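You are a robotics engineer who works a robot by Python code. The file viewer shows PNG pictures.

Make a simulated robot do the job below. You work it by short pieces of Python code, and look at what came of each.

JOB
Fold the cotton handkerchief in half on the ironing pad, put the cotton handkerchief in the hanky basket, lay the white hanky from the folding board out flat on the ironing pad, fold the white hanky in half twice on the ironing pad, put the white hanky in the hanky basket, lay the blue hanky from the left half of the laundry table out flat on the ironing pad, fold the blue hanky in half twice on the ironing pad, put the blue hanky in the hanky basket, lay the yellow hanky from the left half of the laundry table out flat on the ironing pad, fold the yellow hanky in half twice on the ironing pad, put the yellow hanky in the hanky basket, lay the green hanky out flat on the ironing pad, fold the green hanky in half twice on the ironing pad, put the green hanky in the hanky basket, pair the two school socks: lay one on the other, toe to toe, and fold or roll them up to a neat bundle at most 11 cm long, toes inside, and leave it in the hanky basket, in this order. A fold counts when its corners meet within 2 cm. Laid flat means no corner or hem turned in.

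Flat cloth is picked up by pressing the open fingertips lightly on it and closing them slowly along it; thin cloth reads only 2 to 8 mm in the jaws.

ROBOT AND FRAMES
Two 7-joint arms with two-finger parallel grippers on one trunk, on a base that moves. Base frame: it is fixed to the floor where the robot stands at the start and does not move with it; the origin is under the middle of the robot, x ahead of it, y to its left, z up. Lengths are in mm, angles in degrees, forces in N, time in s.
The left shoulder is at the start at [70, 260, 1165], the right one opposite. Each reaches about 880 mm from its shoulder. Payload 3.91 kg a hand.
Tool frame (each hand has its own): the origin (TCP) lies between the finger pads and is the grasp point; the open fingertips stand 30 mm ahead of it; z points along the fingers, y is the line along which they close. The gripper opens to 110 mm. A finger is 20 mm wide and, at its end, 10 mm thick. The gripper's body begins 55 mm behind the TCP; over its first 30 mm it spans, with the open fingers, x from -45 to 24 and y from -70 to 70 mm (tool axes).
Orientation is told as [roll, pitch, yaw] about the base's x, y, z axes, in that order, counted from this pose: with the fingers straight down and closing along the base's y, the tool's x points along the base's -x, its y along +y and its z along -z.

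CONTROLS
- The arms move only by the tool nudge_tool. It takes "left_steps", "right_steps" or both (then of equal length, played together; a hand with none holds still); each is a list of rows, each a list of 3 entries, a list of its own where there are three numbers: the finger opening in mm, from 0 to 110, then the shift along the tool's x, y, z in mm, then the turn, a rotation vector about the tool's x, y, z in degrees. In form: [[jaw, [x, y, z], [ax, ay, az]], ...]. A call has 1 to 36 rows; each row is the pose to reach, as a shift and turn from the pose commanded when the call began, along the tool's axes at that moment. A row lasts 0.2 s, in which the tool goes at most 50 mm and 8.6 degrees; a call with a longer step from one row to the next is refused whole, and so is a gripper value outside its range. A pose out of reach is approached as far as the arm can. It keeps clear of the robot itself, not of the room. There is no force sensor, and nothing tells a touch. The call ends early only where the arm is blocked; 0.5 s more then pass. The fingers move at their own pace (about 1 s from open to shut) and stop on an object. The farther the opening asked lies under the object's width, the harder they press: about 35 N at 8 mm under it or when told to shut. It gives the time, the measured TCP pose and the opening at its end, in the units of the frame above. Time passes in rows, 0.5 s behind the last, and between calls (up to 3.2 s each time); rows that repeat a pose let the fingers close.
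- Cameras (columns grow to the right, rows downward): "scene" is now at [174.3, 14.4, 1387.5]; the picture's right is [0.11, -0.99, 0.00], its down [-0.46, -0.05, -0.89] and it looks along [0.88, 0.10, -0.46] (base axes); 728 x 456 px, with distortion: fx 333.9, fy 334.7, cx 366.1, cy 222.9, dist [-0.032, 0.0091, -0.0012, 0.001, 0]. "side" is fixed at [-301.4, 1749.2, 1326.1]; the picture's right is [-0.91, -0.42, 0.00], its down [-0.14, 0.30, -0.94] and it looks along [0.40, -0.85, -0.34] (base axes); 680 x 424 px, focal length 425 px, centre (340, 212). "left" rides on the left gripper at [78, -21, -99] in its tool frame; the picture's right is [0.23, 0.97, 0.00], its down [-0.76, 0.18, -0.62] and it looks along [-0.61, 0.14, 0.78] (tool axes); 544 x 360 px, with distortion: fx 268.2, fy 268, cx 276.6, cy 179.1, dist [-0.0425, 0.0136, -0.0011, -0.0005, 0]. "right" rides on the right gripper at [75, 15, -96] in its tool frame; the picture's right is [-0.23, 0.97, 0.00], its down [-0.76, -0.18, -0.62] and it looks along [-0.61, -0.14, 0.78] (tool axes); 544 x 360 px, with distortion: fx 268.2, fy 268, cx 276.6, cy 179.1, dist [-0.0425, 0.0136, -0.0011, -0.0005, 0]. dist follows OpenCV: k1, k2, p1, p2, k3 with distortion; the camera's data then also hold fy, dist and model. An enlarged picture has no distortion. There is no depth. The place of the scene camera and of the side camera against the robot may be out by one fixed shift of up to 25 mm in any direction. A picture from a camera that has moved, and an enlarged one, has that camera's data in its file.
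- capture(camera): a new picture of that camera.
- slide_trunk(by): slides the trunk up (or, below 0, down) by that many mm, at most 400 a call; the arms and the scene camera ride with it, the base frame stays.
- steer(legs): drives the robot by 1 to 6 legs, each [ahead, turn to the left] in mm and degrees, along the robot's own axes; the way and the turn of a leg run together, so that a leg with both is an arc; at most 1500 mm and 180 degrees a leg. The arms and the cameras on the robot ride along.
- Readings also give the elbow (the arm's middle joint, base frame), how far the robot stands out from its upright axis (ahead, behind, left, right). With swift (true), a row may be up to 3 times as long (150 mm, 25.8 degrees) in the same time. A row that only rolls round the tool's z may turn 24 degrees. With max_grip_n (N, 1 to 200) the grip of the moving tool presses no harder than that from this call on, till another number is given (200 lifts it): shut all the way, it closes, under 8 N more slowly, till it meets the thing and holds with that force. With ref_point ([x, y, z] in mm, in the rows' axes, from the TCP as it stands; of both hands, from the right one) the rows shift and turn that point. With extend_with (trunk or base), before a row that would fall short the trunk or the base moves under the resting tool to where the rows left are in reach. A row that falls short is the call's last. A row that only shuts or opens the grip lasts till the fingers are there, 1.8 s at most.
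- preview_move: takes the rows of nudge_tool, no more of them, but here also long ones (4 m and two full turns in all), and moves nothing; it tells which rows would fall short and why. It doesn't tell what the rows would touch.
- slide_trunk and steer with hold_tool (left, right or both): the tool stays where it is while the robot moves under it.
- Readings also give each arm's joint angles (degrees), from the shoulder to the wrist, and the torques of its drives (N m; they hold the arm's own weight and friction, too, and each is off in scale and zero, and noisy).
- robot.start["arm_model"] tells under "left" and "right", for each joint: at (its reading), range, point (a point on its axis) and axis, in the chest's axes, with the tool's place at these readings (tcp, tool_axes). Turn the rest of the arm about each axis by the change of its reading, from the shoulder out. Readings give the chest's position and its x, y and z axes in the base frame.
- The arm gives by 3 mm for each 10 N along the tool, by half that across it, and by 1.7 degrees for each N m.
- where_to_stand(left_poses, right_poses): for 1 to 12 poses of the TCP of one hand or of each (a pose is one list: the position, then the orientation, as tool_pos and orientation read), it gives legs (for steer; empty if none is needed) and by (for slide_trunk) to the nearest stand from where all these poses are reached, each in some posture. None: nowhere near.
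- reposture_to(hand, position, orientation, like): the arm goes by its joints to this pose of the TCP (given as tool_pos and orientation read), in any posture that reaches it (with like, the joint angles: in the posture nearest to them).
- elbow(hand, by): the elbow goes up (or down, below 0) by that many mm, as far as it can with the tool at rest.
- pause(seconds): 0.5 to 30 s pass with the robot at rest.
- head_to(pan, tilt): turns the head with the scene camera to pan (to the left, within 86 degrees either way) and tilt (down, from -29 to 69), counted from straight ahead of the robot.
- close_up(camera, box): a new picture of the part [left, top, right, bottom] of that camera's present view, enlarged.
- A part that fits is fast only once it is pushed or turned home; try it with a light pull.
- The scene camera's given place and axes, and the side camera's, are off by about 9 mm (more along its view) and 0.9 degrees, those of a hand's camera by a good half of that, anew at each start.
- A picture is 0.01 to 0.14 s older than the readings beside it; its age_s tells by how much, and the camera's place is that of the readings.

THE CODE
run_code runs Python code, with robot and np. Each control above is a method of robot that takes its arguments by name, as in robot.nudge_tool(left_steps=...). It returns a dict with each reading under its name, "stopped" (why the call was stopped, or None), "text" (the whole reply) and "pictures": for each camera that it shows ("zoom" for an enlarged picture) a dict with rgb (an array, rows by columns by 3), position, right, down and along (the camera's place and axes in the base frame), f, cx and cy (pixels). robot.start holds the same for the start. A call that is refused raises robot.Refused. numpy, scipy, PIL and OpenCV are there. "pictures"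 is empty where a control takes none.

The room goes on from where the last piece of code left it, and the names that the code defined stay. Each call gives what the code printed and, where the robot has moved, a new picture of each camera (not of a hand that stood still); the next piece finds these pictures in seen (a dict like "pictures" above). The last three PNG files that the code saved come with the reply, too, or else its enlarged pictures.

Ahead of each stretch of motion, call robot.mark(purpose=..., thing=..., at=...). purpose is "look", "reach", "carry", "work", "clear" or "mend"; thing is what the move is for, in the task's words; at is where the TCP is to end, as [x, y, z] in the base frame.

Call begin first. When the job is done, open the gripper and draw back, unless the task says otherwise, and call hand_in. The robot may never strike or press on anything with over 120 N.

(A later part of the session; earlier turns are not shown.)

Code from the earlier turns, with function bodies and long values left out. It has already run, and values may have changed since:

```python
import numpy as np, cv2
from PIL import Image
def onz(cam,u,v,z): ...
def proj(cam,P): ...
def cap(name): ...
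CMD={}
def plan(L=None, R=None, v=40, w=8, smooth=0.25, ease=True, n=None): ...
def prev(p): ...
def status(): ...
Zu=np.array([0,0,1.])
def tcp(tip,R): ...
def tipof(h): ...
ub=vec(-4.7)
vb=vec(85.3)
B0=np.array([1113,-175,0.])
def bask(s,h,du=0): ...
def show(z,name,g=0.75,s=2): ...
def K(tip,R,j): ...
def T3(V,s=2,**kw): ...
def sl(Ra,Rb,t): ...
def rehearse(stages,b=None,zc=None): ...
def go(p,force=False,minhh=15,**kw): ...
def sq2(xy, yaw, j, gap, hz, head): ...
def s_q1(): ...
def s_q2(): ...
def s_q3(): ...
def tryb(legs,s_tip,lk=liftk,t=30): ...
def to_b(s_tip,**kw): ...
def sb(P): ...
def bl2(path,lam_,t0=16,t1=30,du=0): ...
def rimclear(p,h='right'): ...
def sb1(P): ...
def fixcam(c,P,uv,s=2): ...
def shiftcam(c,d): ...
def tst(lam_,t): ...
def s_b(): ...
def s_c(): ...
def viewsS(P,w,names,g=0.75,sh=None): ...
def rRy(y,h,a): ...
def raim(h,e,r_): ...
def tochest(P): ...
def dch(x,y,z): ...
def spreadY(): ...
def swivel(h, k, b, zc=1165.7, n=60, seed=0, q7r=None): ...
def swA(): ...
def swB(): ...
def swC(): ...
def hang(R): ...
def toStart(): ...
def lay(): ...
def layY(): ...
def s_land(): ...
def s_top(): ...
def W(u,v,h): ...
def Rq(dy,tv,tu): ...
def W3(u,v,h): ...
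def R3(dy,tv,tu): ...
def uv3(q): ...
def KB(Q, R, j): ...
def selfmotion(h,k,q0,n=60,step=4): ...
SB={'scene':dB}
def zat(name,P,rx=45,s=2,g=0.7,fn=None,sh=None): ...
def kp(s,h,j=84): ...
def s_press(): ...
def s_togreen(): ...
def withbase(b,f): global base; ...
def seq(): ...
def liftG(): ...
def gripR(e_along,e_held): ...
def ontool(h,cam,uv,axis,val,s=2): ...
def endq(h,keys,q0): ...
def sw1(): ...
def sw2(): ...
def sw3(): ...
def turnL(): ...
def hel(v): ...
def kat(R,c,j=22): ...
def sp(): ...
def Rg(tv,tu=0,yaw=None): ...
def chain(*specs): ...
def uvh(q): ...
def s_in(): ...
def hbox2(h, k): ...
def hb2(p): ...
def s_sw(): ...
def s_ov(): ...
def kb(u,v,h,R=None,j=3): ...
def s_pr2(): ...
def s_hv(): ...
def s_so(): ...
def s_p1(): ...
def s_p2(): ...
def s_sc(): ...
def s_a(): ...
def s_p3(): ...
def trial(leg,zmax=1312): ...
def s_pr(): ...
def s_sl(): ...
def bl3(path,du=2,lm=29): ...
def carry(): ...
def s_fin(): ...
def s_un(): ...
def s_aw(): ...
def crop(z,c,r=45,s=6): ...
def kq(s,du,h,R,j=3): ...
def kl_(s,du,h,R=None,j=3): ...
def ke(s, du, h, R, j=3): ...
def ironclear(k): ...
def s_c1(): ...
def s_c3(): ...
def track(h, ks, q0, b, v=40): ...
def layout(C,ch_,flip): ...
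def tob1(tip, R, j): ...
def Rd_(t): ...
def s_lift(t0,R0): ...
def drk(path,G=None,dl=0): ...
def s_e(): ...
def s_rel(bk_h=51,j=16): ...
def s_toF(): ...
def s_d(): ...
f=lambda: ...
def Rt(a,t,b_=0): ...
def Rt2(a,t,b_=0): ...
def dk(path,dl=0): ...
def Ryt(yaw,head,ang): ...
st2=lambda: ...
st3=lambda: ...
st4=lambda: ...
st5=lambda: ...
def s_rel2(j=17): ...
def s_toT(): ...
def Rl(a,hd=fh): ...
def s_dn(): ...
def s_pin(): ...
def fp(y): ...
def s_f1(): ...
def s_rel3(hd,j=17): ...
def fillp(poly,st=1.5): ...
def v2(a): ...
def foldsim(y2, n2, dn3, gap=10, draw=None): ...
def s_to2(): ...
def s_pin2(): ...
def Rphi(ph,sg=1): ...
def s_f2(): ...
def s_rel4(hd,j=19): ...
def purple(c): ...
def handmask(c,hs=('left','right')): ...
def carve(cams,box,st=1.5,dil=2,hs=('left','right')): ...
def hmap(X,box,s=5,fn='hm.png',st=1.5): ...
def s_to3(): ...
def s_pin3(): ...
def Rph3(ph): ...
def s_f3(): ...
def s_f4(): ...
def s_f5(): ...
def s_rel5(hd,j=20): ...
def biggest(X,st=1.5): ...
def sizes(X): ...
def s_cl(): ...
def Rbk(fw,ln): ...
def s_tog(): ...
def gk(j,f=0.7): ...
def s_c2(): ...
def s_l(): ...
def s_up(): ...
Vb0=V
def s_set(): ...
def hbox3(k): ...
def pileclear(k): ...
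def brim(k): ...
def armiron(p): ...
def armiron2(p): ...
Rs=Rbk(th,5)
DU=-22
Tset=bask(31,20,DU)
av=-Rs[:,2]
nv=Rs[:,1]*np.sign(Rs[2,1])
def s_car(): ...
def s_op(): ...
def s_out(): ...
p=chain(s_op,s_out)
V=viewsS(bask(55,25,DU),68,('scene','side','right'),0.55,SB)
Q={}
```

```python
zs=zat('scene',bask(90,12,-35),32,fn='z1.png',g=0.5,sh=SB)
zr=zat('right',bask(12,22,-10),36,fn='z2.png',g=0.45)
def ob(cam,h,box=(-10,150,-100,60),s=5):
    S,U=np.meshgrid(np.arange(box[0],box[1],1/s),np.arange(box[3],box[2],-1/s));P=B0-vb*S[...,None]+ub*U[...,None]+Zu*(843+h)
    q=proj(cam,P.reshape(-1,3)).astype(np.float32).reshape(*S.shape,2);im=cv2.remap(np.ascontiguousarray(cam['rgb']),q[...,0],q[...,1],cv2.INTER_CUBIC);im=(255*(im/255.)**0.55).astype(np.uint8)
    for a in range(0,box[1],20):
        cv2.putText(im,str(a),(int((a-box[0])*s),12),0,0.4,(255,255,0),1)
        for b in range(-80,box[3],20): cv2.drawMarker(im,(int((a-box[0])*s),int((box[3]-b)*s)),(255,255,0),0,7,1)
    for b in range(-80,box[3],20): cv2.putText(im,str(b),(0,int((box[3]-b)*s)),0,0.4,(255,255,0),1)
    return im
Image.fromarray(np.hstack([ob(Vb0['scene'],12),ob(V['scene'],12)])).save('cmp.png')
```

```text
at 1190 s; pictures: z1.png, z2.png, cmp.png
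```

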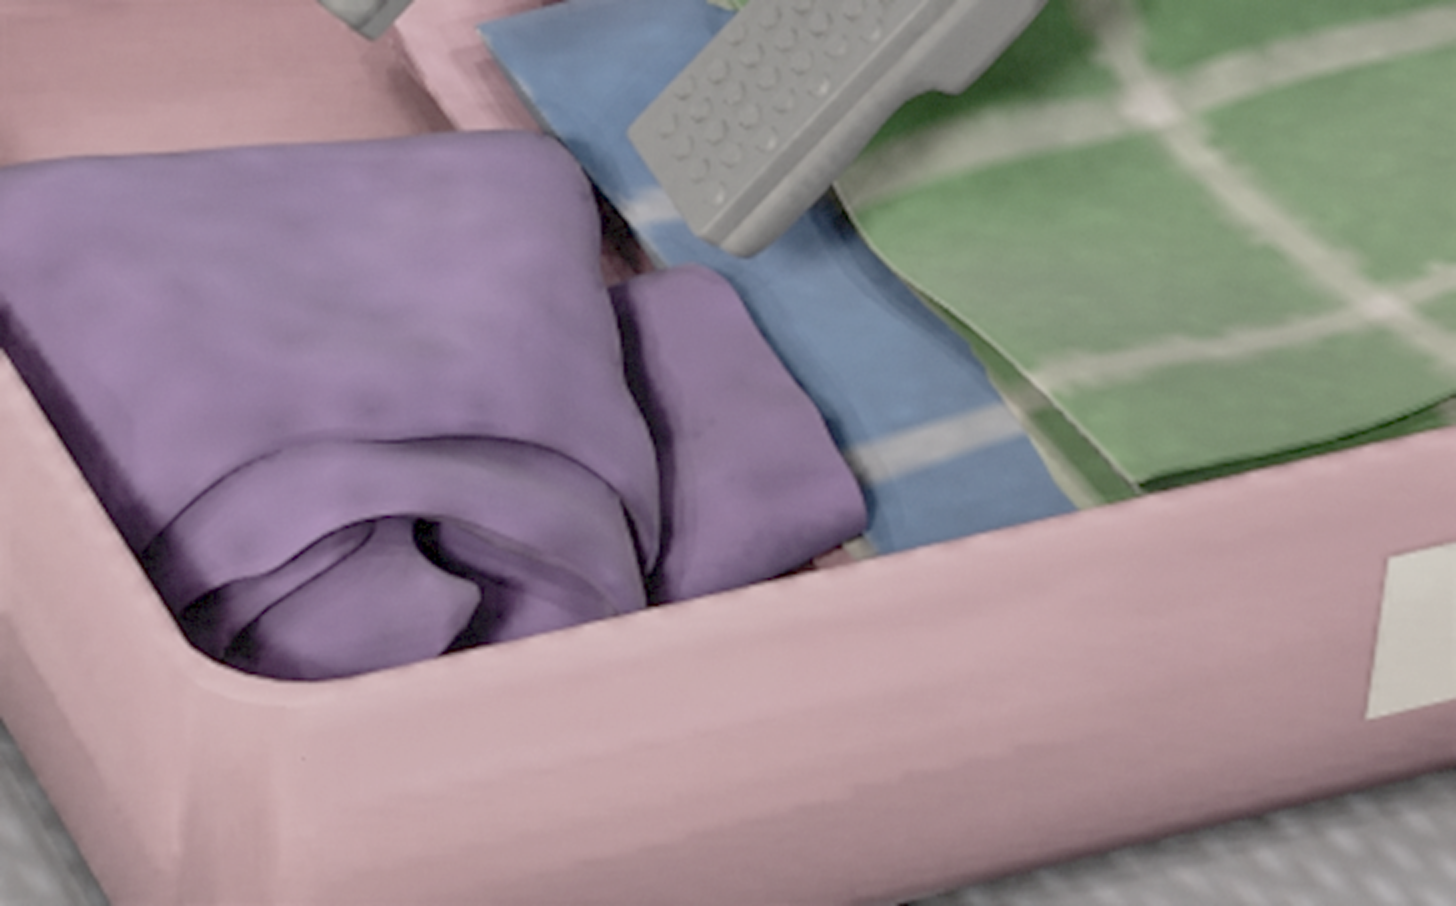

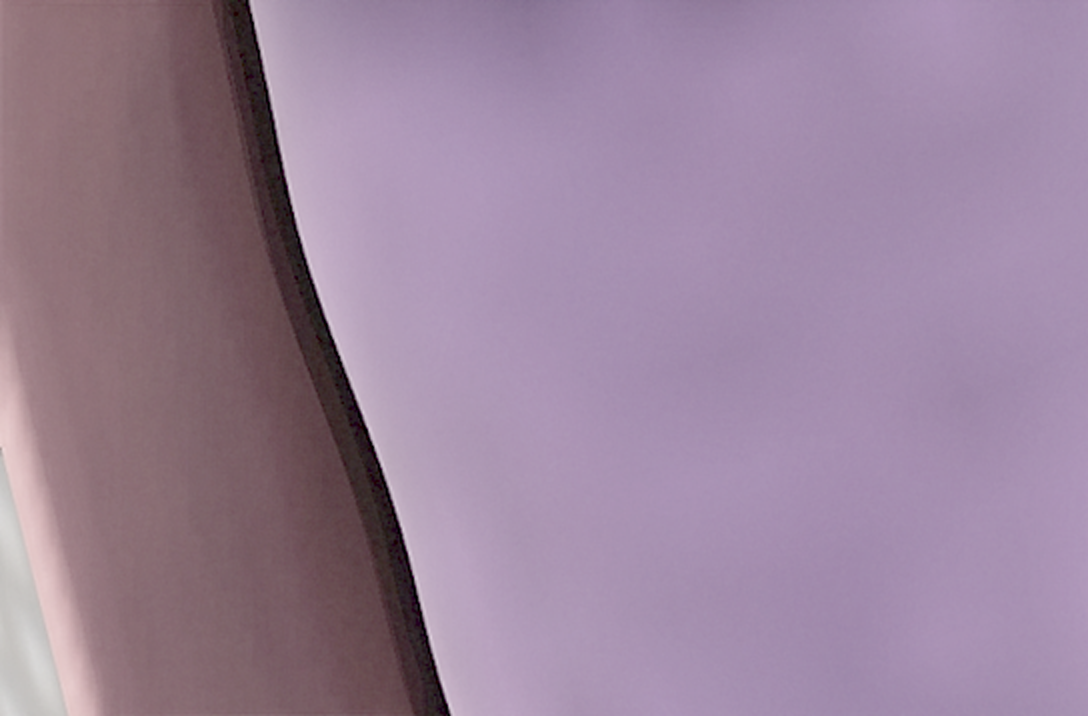

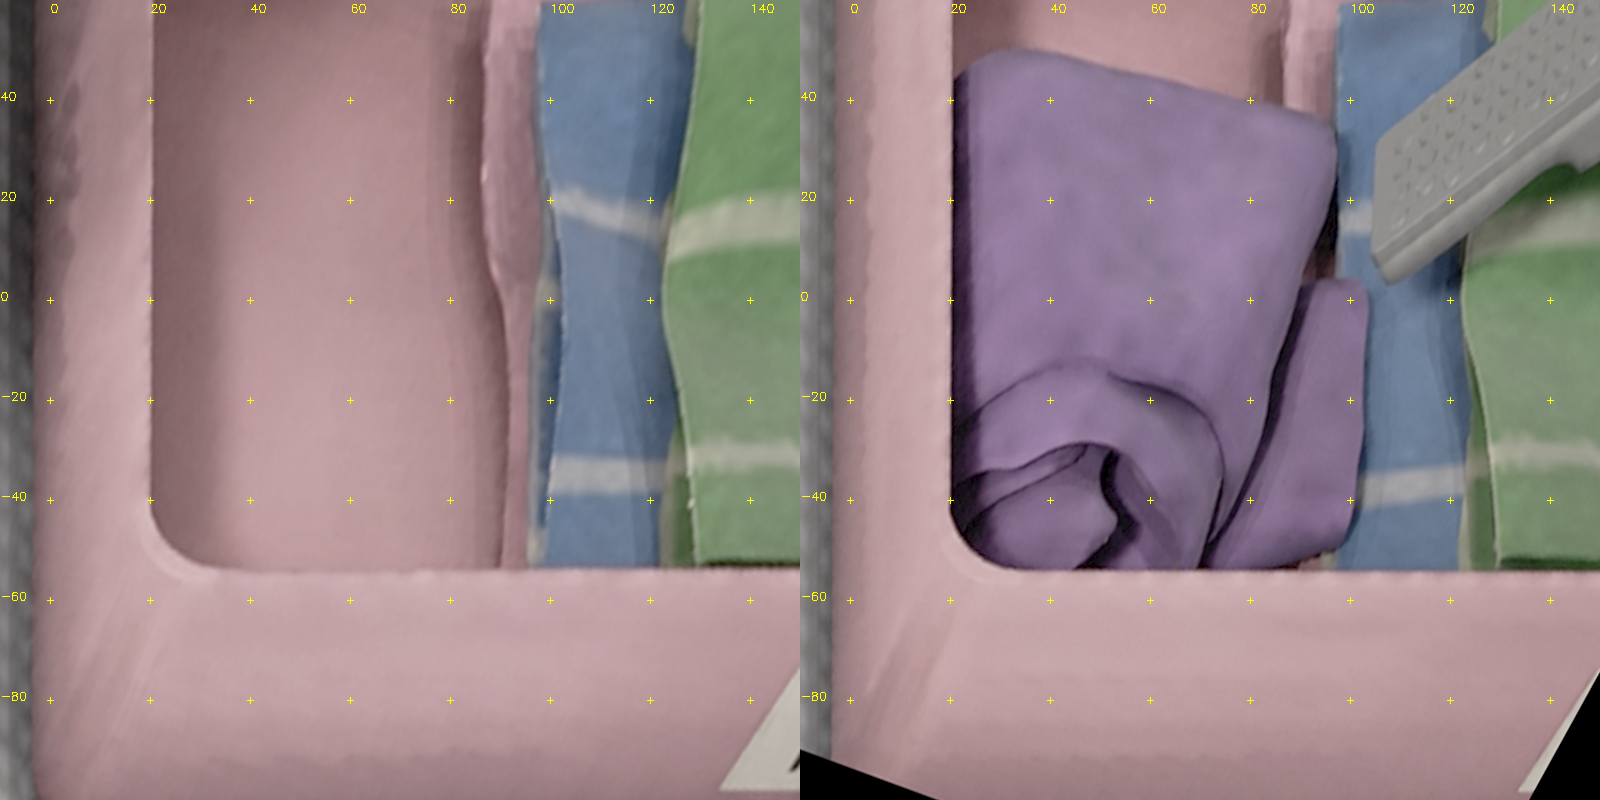

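```python
for u,v in[(304,162),(325,260),(350,340),(380,425),(408,450)]: print('rear',[sb1(onz(V['right'],u/2,v/2,843+h)).tolist() for h in(28,34)])
for u,v in[(728,192),(700,265),(678,310),(672,360)]: print('front',[sb1(onz(V['right'],u/2,v/2,843+h)).tolist() for h in(16,22)])
for nm,kw in[('N edge dip',dict(scene=(700,512),right=(500,476))),('N edge rear',dict(scene=(545,575),right=(408,450)))]:
    q,e=T3(V,**kw);print(nm,sb1(q),e)
Rm=Rbk(8,5);DM=-27;Tm=bask(50.5,22,DM);JM=72
def s_tm():
    R0_=CMD['right'][1]
    return plan(R=[K(bask(62,78,DM),sl(R0_,Rm,0.65),66),K(bask(55,62,DM),Rm,JM),K(bask(52.5,42,DM),Rm,JM),K(Tm,Rm,JM)],v=14,w=7)
rehearse([('to',s_tm)]);p=s_tm();print(rimclear(p),[pileclear(k) for k in p['right']],armiron2(p)[0]);_=prev(p)
k=p['right'][-1]
for sg in(1,-1): print([sb1(k[0]+k[1]@np.array([0,sg*y,z])).tolist() for y,z in[(36,30),(46,30),(53,5)]])
```

```text
rear [[3.6, 11.4, 28.0], [10.6, 12.6, 34.0]]
rear [[3.8, -7.5, 28.0], [10.8, -5.4, 34.0]]
rear [[6.6, -24.4, 28.0], [13.4, -21.5, 34.0]]
rear [[10.9, -43.8, 28.0], [17.5, -40.0, 34.0]]
rear [[18.6, -48.6, 28.0], [24.8, -44.6, 34.0]]
front [[85.4, 2.6, 16.0], [88.2, 4.1, 22.0]]
front [[81.3, -8.5, 16.0], [84.2, -6.5, 22.0]]
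front [[77.5, -16.1, 16.0], [80.6, -13.9, 22.0]]
front [[76.5, -25.1, 16.0], [79.7, -22.4, 22.0]]
N edge dip [ 44.1 -44.7  32.6] [4.2, 4.2]
N edge rear [ 17.6 -46.5  29.8] [2.6, 2.6]
to 9 rows, hh 734
right {'wall': 129, 'back': 34, 'shelf': 189, 'top': 84, 'err': 0} end q [ 109.   58. -132.   67.  -61.   23.  -52.] elbow [ 821. -300. 1218.]
   right margin [55, 81, 14, 51, 19, 61, 108] err 0.3
[42, 48, 47, 41, 26, 11, 7, 5, 3] [34.3, 34.7, 40.2, 43.5, 39.8, 28.1, 14.5, 4.3, 0.3] (150, 0, np.int64(7), [961.0, -358.0, 1123.0], [919.0, -309.0, 988.0])
9 rows; every row is in reach
[[86.1, -26.6, 17.0], [96.1, -26.4, 15.6], [106.5, -28.5, 39.3]]
[[14.9, -27.4, 27.0], [4.9, -27.6, 28.4], [1.5, -29.8, 54.0]]
at 1190 s; pictures: scene, side
```

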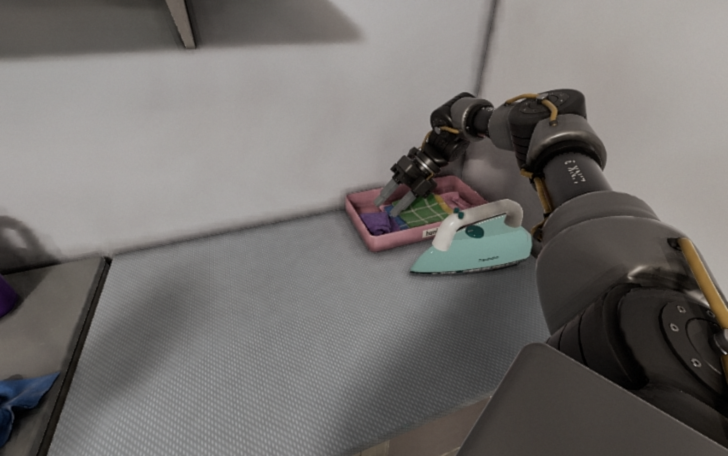

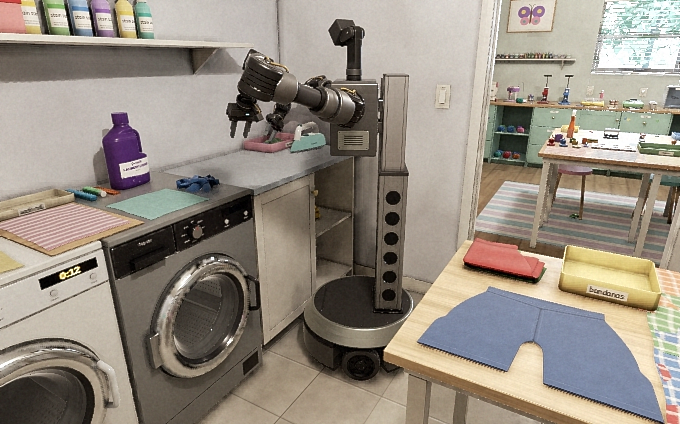

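```python
Rm=Rbk(6,5);Tm=bask(51,22,DM);JM=64
def s_tm():
    R0_=CMD['right'][1]
    return plan(R=[K(bask(62,76,DM),sl(R0_,Rm,0.65),60),K(bask(55,60,DM),Rm,JM),K(bask(52.5,41,DM),Rm,JM),K(Tm,Rm,JM)],v=13,w=7)
def s_cm(): return {'right':[K(bask(51-1*f,22-6*f,DM),Rm,j) for f,j in[(0,58),(0.2,52),(0.5,46),(0.8,40),(1,34),(1,28),(1,28),(1,28)]]}
p=chain(s_tm,s_cm);print(rimclear(p),[pileclear(k) for k in p['right']])
robot.mark(purpose='mend',thing='rolled-up school socks: draw the loose cuff in under the roll',at=[float(x) for x in p['right'][-1][0].round(0)])
go(s_tm())
V=viewsS(bask(55,25,DU),68,('scene','side','right'),0.55,SB)
```

```text
[41, 48, 46, 44, 33, 19, 12, 10, 6, 2, 5, 8, 10, 13, 16, 19, 19, 19] [33.6, 38.5, 38.2, 44.3, 43.1, 37.9, 29.3, 19.5, 11.1, 7.5, 12.9, 25.4, 29.1, 33.3, 51.3, 72.5, 72.5, 72.5]
right {'wall': 129, 'back': 34, 'shelf': 180, 'top': 83, 'err': 0} end q [ 110.   57. -132.   67.  -62.   21.  -51.] elbow [ 823. -296. 1220.]
10 rows; every row is in reach
left [ 689.1  500.9 1085.6] [5.7, -29.6, -34.8] gap 38.2 err [-0.7 -0.6  0.5] 0.1 q [117, 53, -88, 134, -71, 8, 122] tq [16.72, -3.99, 6.99, -2.69] elb [420.0, 736.0, 1277.0]
right [1078.6 -226.8  895.3] [-5.9, 5.2, 175.4] gap 63.8 err [-0.5 -0.3  0.6] 0.2 q [106, 58, -124, 66, -66, 18, -54] tq [18.47, -5.64, 5.8, -2.48] elb [822.0, -300.0, 1209.0]
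t 1192.7 chest [345.7, 121.7, 1162.9]
at 1193 s; pictures: scene, right, side, v_scene.png, v_side.png, v_right.png
```

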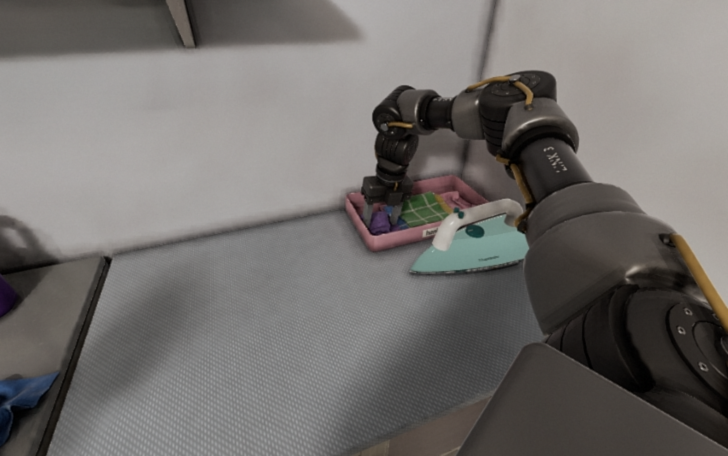

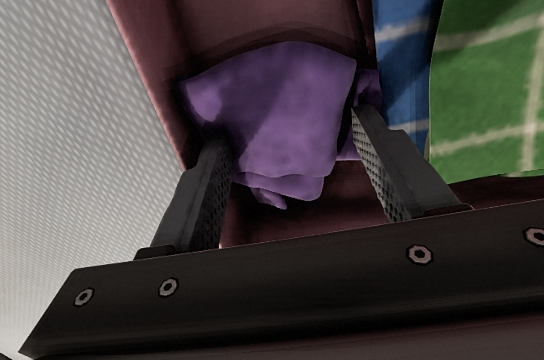

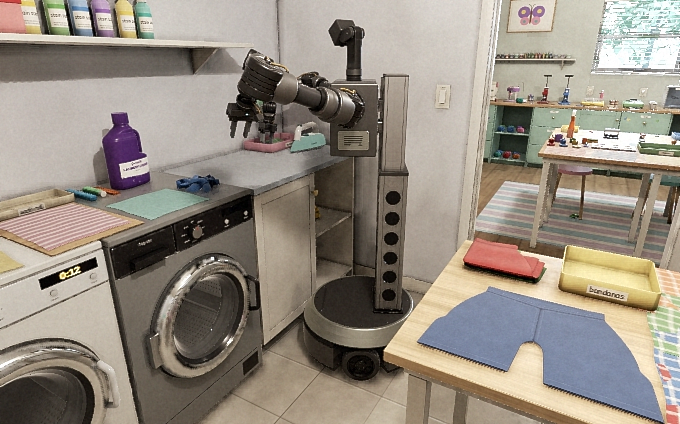

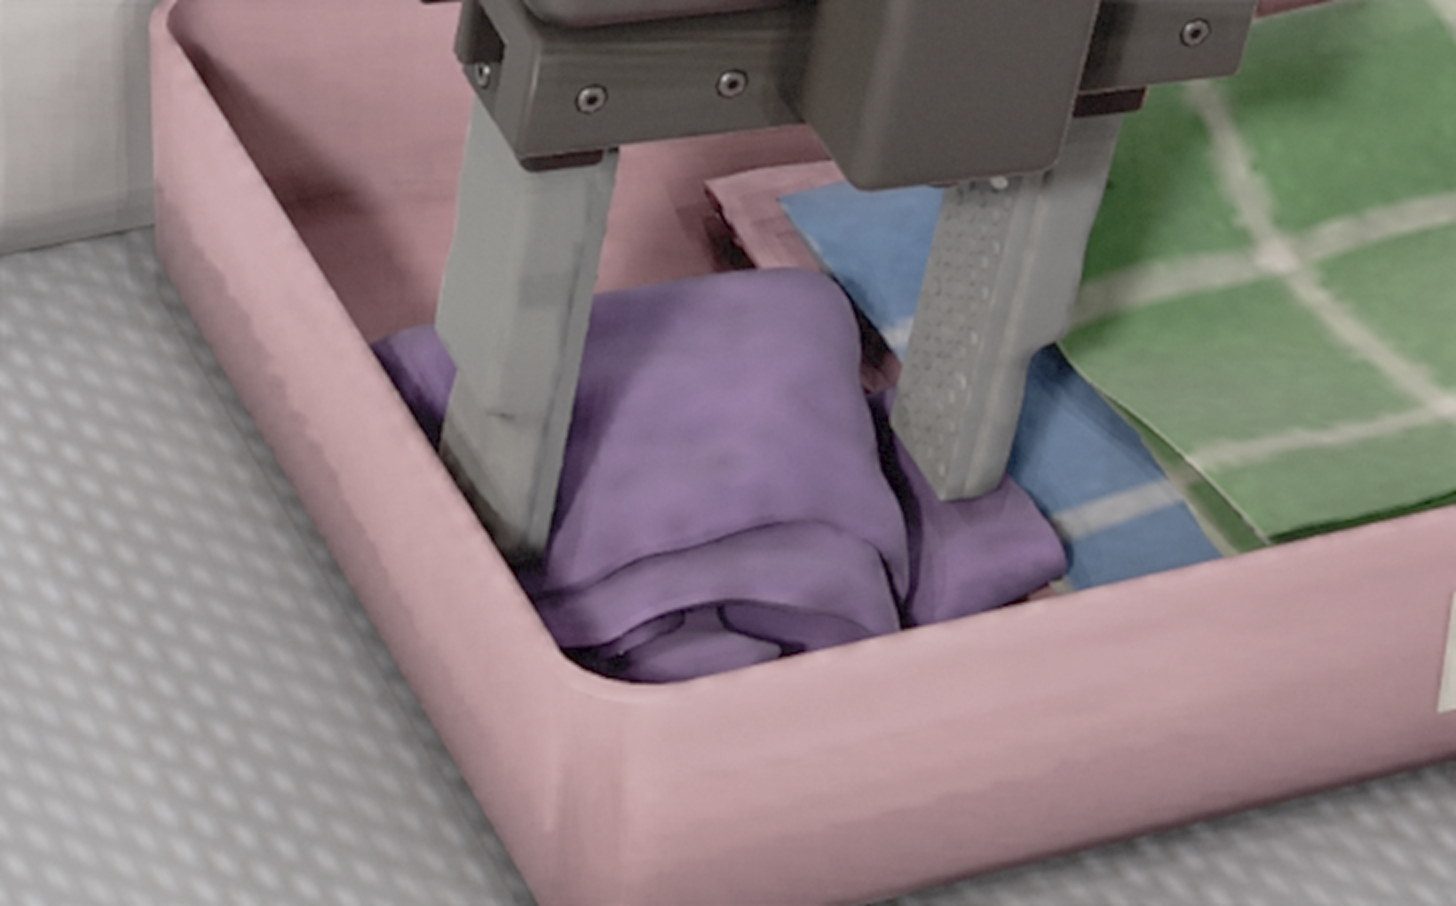

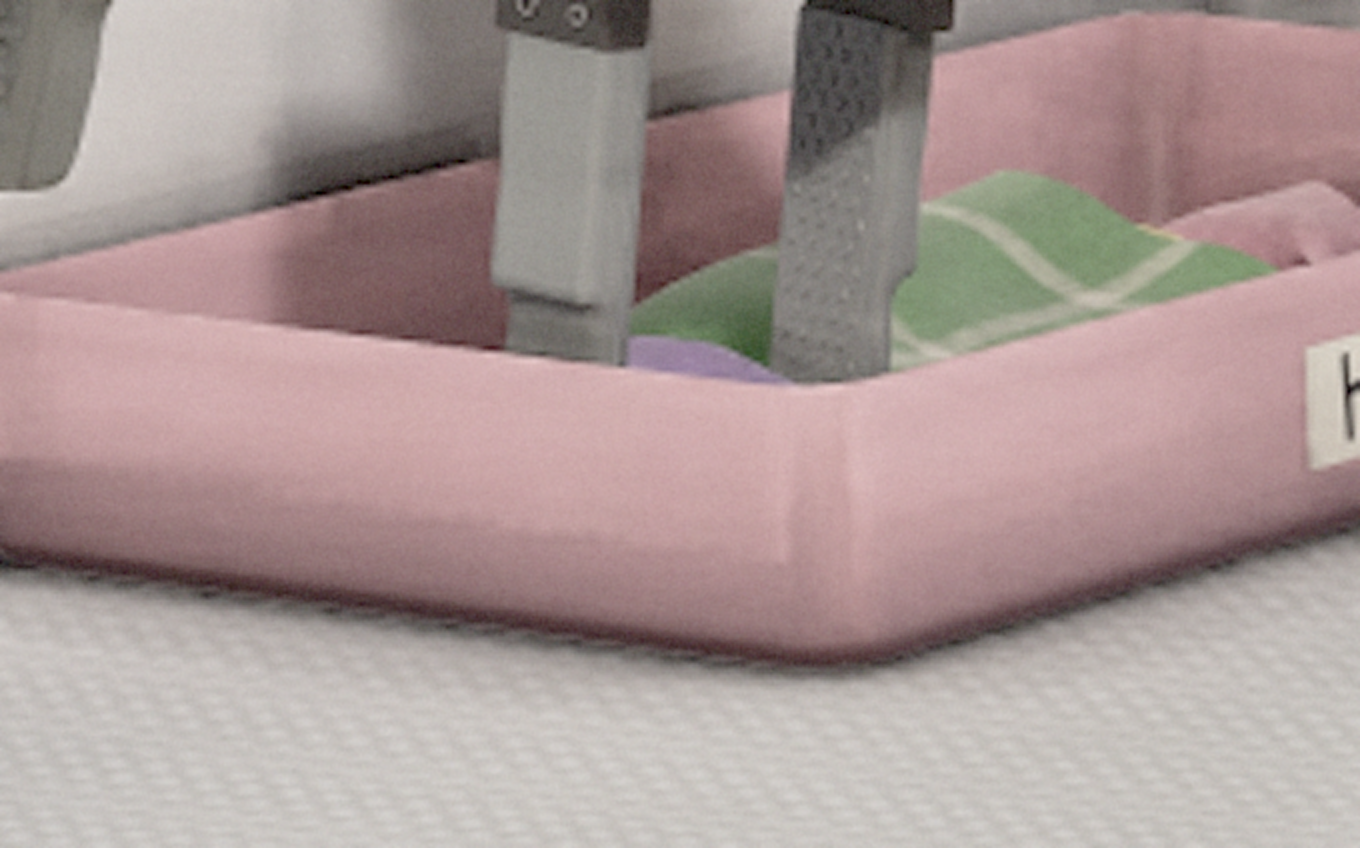

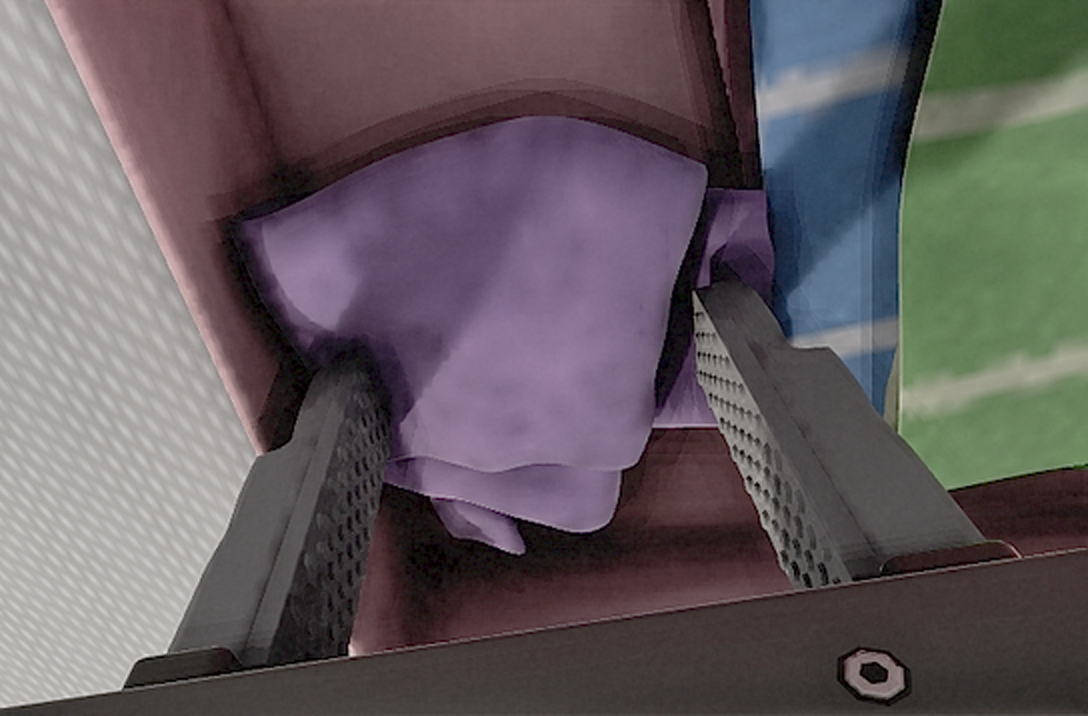

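```python
import inspect
print(status())
```

```text
left [ 689.1  500.9 1085.6] [5.7, -29.6, -34.8] gap 38.2 err [-0.7 -0.6  0.5] 0.1 q [117, 53, -88, 134, -71, 8, 122] tq [16.72, -3.99, 6.99, -2.69] elb [420.0, 736.0, 1277.0]
right [1078.6 -226.8  895.3] [-5.9, 5.2, 175.4] gap 63.8 err [-0.5 -0.3  0.6] 0.2 q [106, 58, -124, 66, -66, 18, -54] tq [18.47, -5.64, 5.8, -2.48] elb [822.0, -300.0, 1209.0]
t 1192.7 chest [345.7, 121.7, 1162.9]
None
at 1193 s; pictures: none, as the robot has not moved
```

```python
V=viewsS(bask(55,25,DU),68,('scene','side','right'),0.55,SB)
print(DU,DM)
```

```text
-22 -27
at 1193 s; pictures: v_scene.png, v_side.png, v_right.png
```

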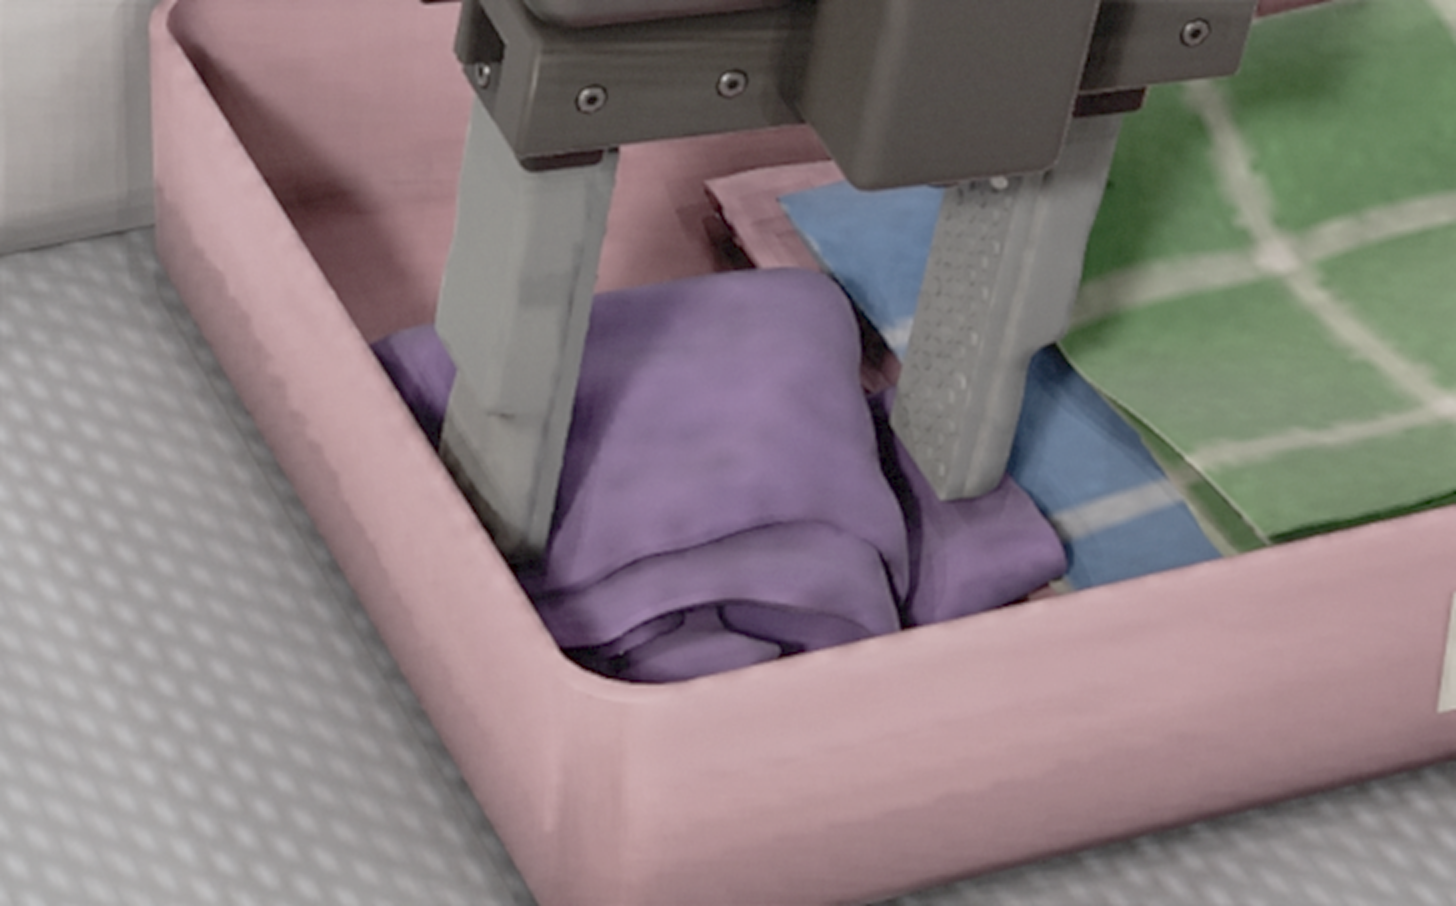

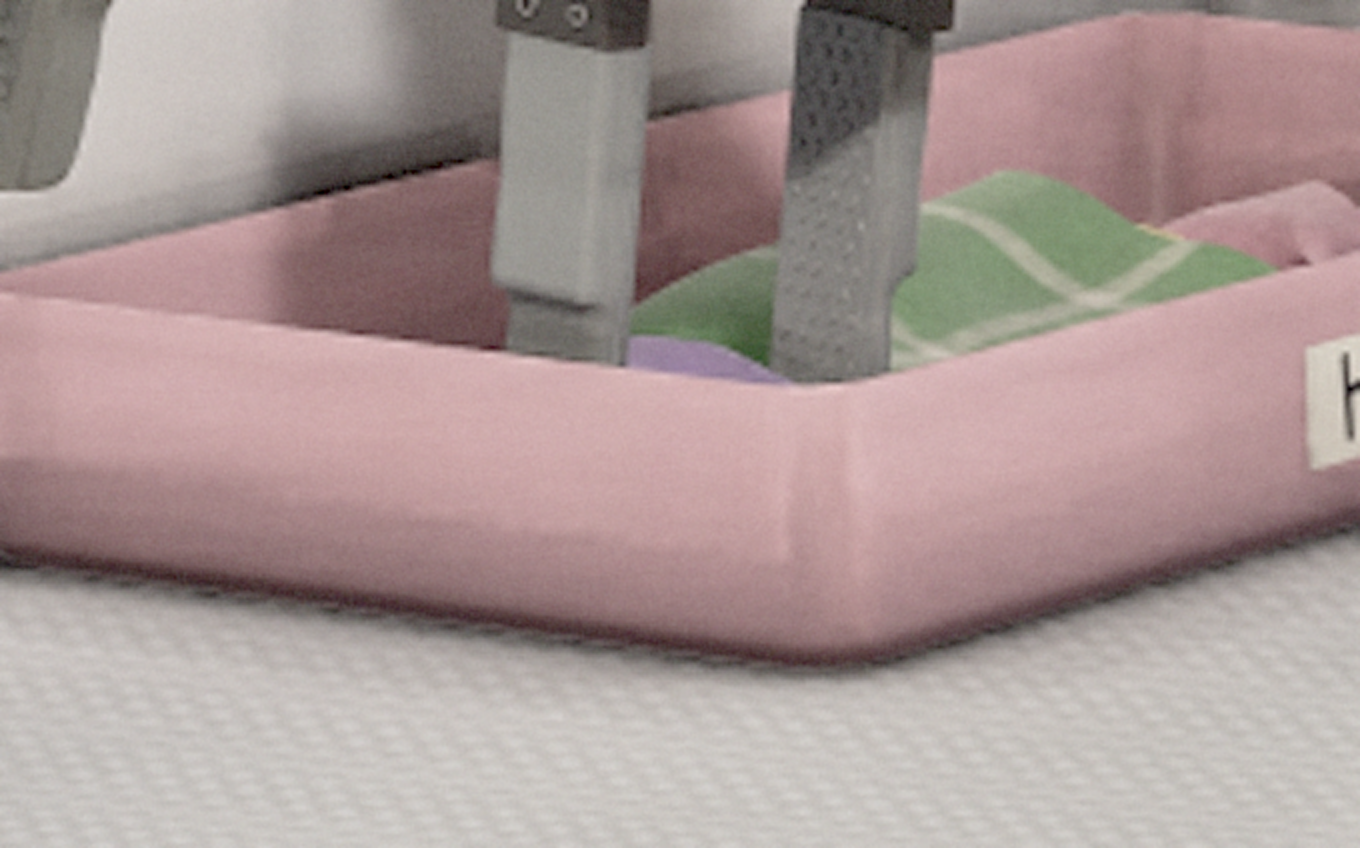

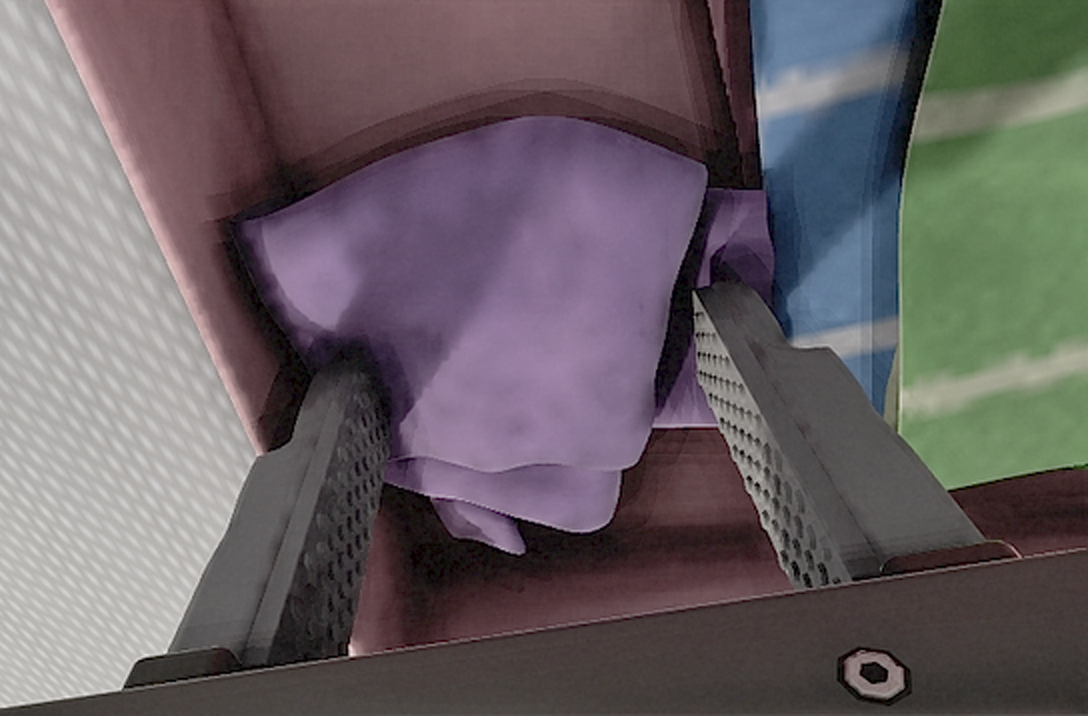

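```python
robot.mark(purpose='mend',thing='sock bundle',at=[float(x) for x in tcp(bask(50,16,DM),Rm)])
p=s_cm();print(rimclear(p))
go(p)
V=viewsS(bask(55,25,DU),68,('scene','right'),0.55,SB)
```

```text
[5, 8, 10, 13, 16, 19, 19, 19]
right {'wall': 172, 'back': 38, 'shelf': 206, 'top': 88, 'err': 0} end q [ 105.   58. -124.   66.  -66.   18.  -54.] elbow [ 824. -298. 1205.]
8 rows; every row is in reach
left [ 688.9  501.1 1085.6] [5.7, -29.6, -34.8] gap 38.2 err [-0.9 -0.4  0.5] 0.1 q [117, 53, -88, 134, -71, 8, 122] tq [16.71, -4.84, 7.22, -2.7] elb [420.0, 736.0, 1277.0]
right [1078.4 -225.7  889.9] [-6.1, 5.3, 175.3] gap 28.6 err [-0.7 -0.2  1.2] 0.3 q [106, 58, -124, 66, -66, 18, -54] tq [17.74, -5.22, 5.44, -2.51] elb [822.0, -300.0, 1205.0]
t 1199.8 chest [345.4, 122.0, 1162.9]
at 1200 s; pictures: scene, right, side, v_scene.png, v_right.png
```

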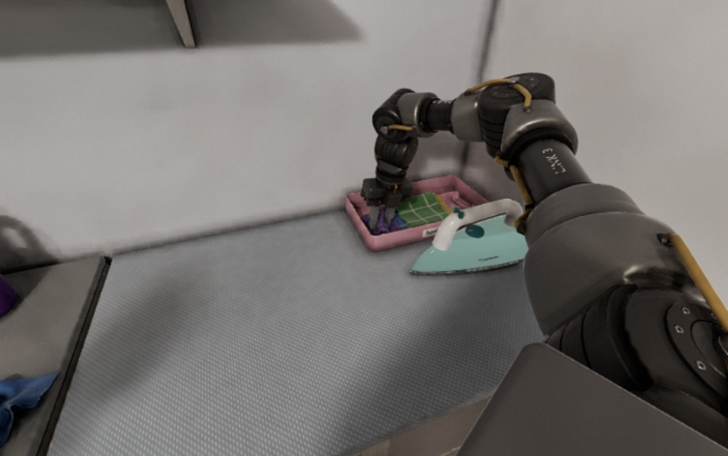

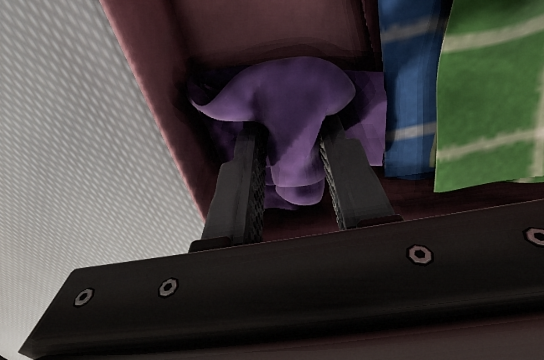

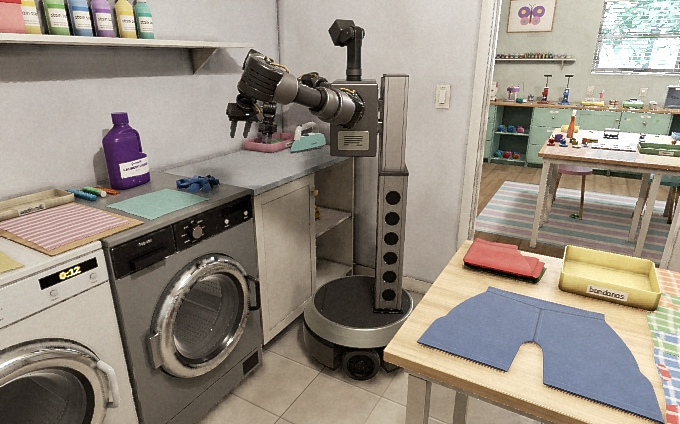

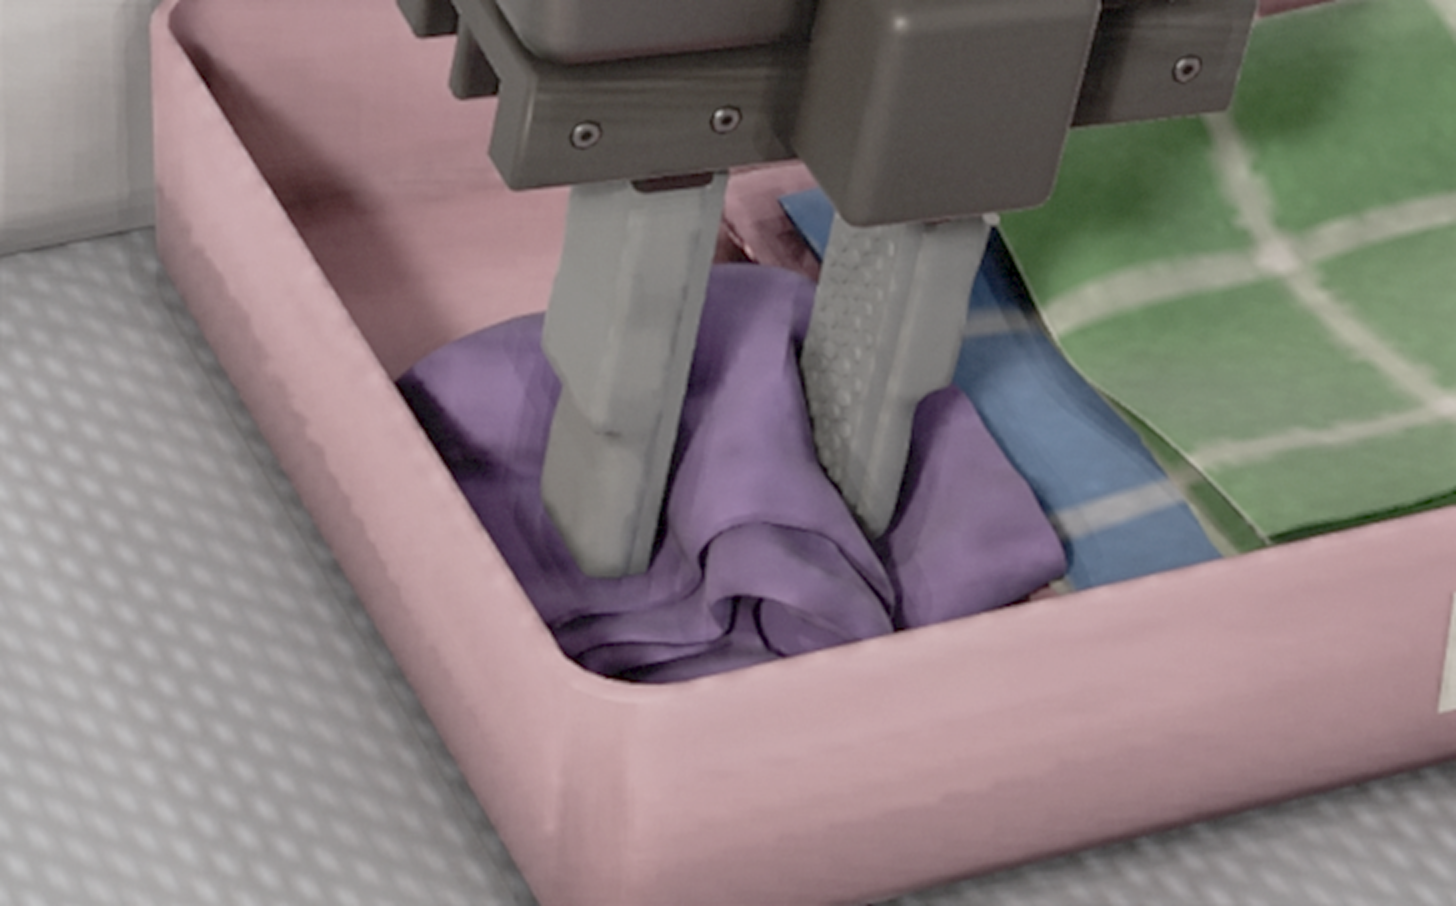

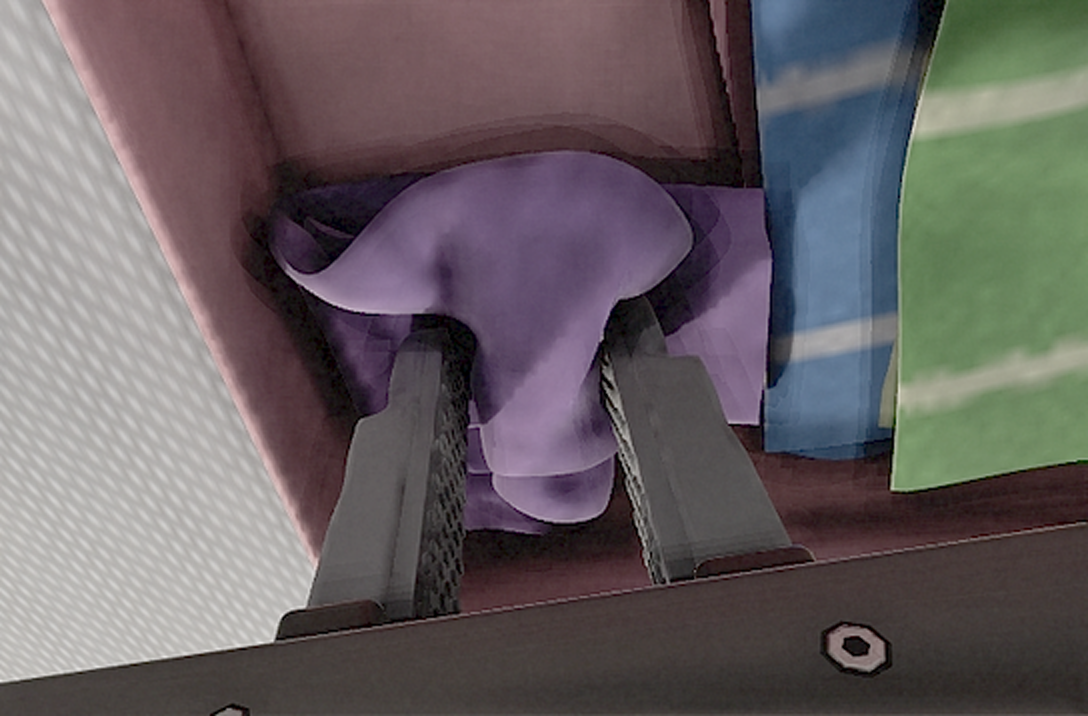

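```python
p=plan(R=[K(bask(50,33,DM),Rm,24)],v=6);print(len(p['right']),rimclear(p),[k[2] for k in p['right']])
go(p)
V=viewsS(bask(55,30,DU),68,('scene','right'),0.55,SB)
```

```text
5 [19, 19, 19, 21, 23] [28, 28, 28, 28, 24]
right {'wall': 173, 'back': 38, 'shelf': 196, 'top': 91, 'err': 0} end q [ 107.   58. -124.   66.  -68.   18.  -54.] elbow [ 822. -298. 1213.]
5 rows; every row is in reach
left [ 689.   501.  1085.6] [5.7, -29.6, -34.8] gap 38.2 err [-0.8 -0.5  0.5] 0.1 q [117, 53, -88, 134, -71, 8, 122] tq [17.18, -4.77, 7.49, -2.18] elb [420.0, 736.0, 1277.0]
right [1078.6 -226.4  906.1] [-6.1, 5.3, 175.4] gap 23.3 err [-0.5 -0.9  0.4] 0.3 q [108, 58, -124, 66, -68, 18, -54] tq [18.39, -6.85, 6.0, -2.67] elb [821.0, -301.0, 1213.0]
t 1201.3 chest [345.6, 121.8, 1162.9]
at 1201 s; pictures: scene, right, side, v_scene.png, v_right.png
```

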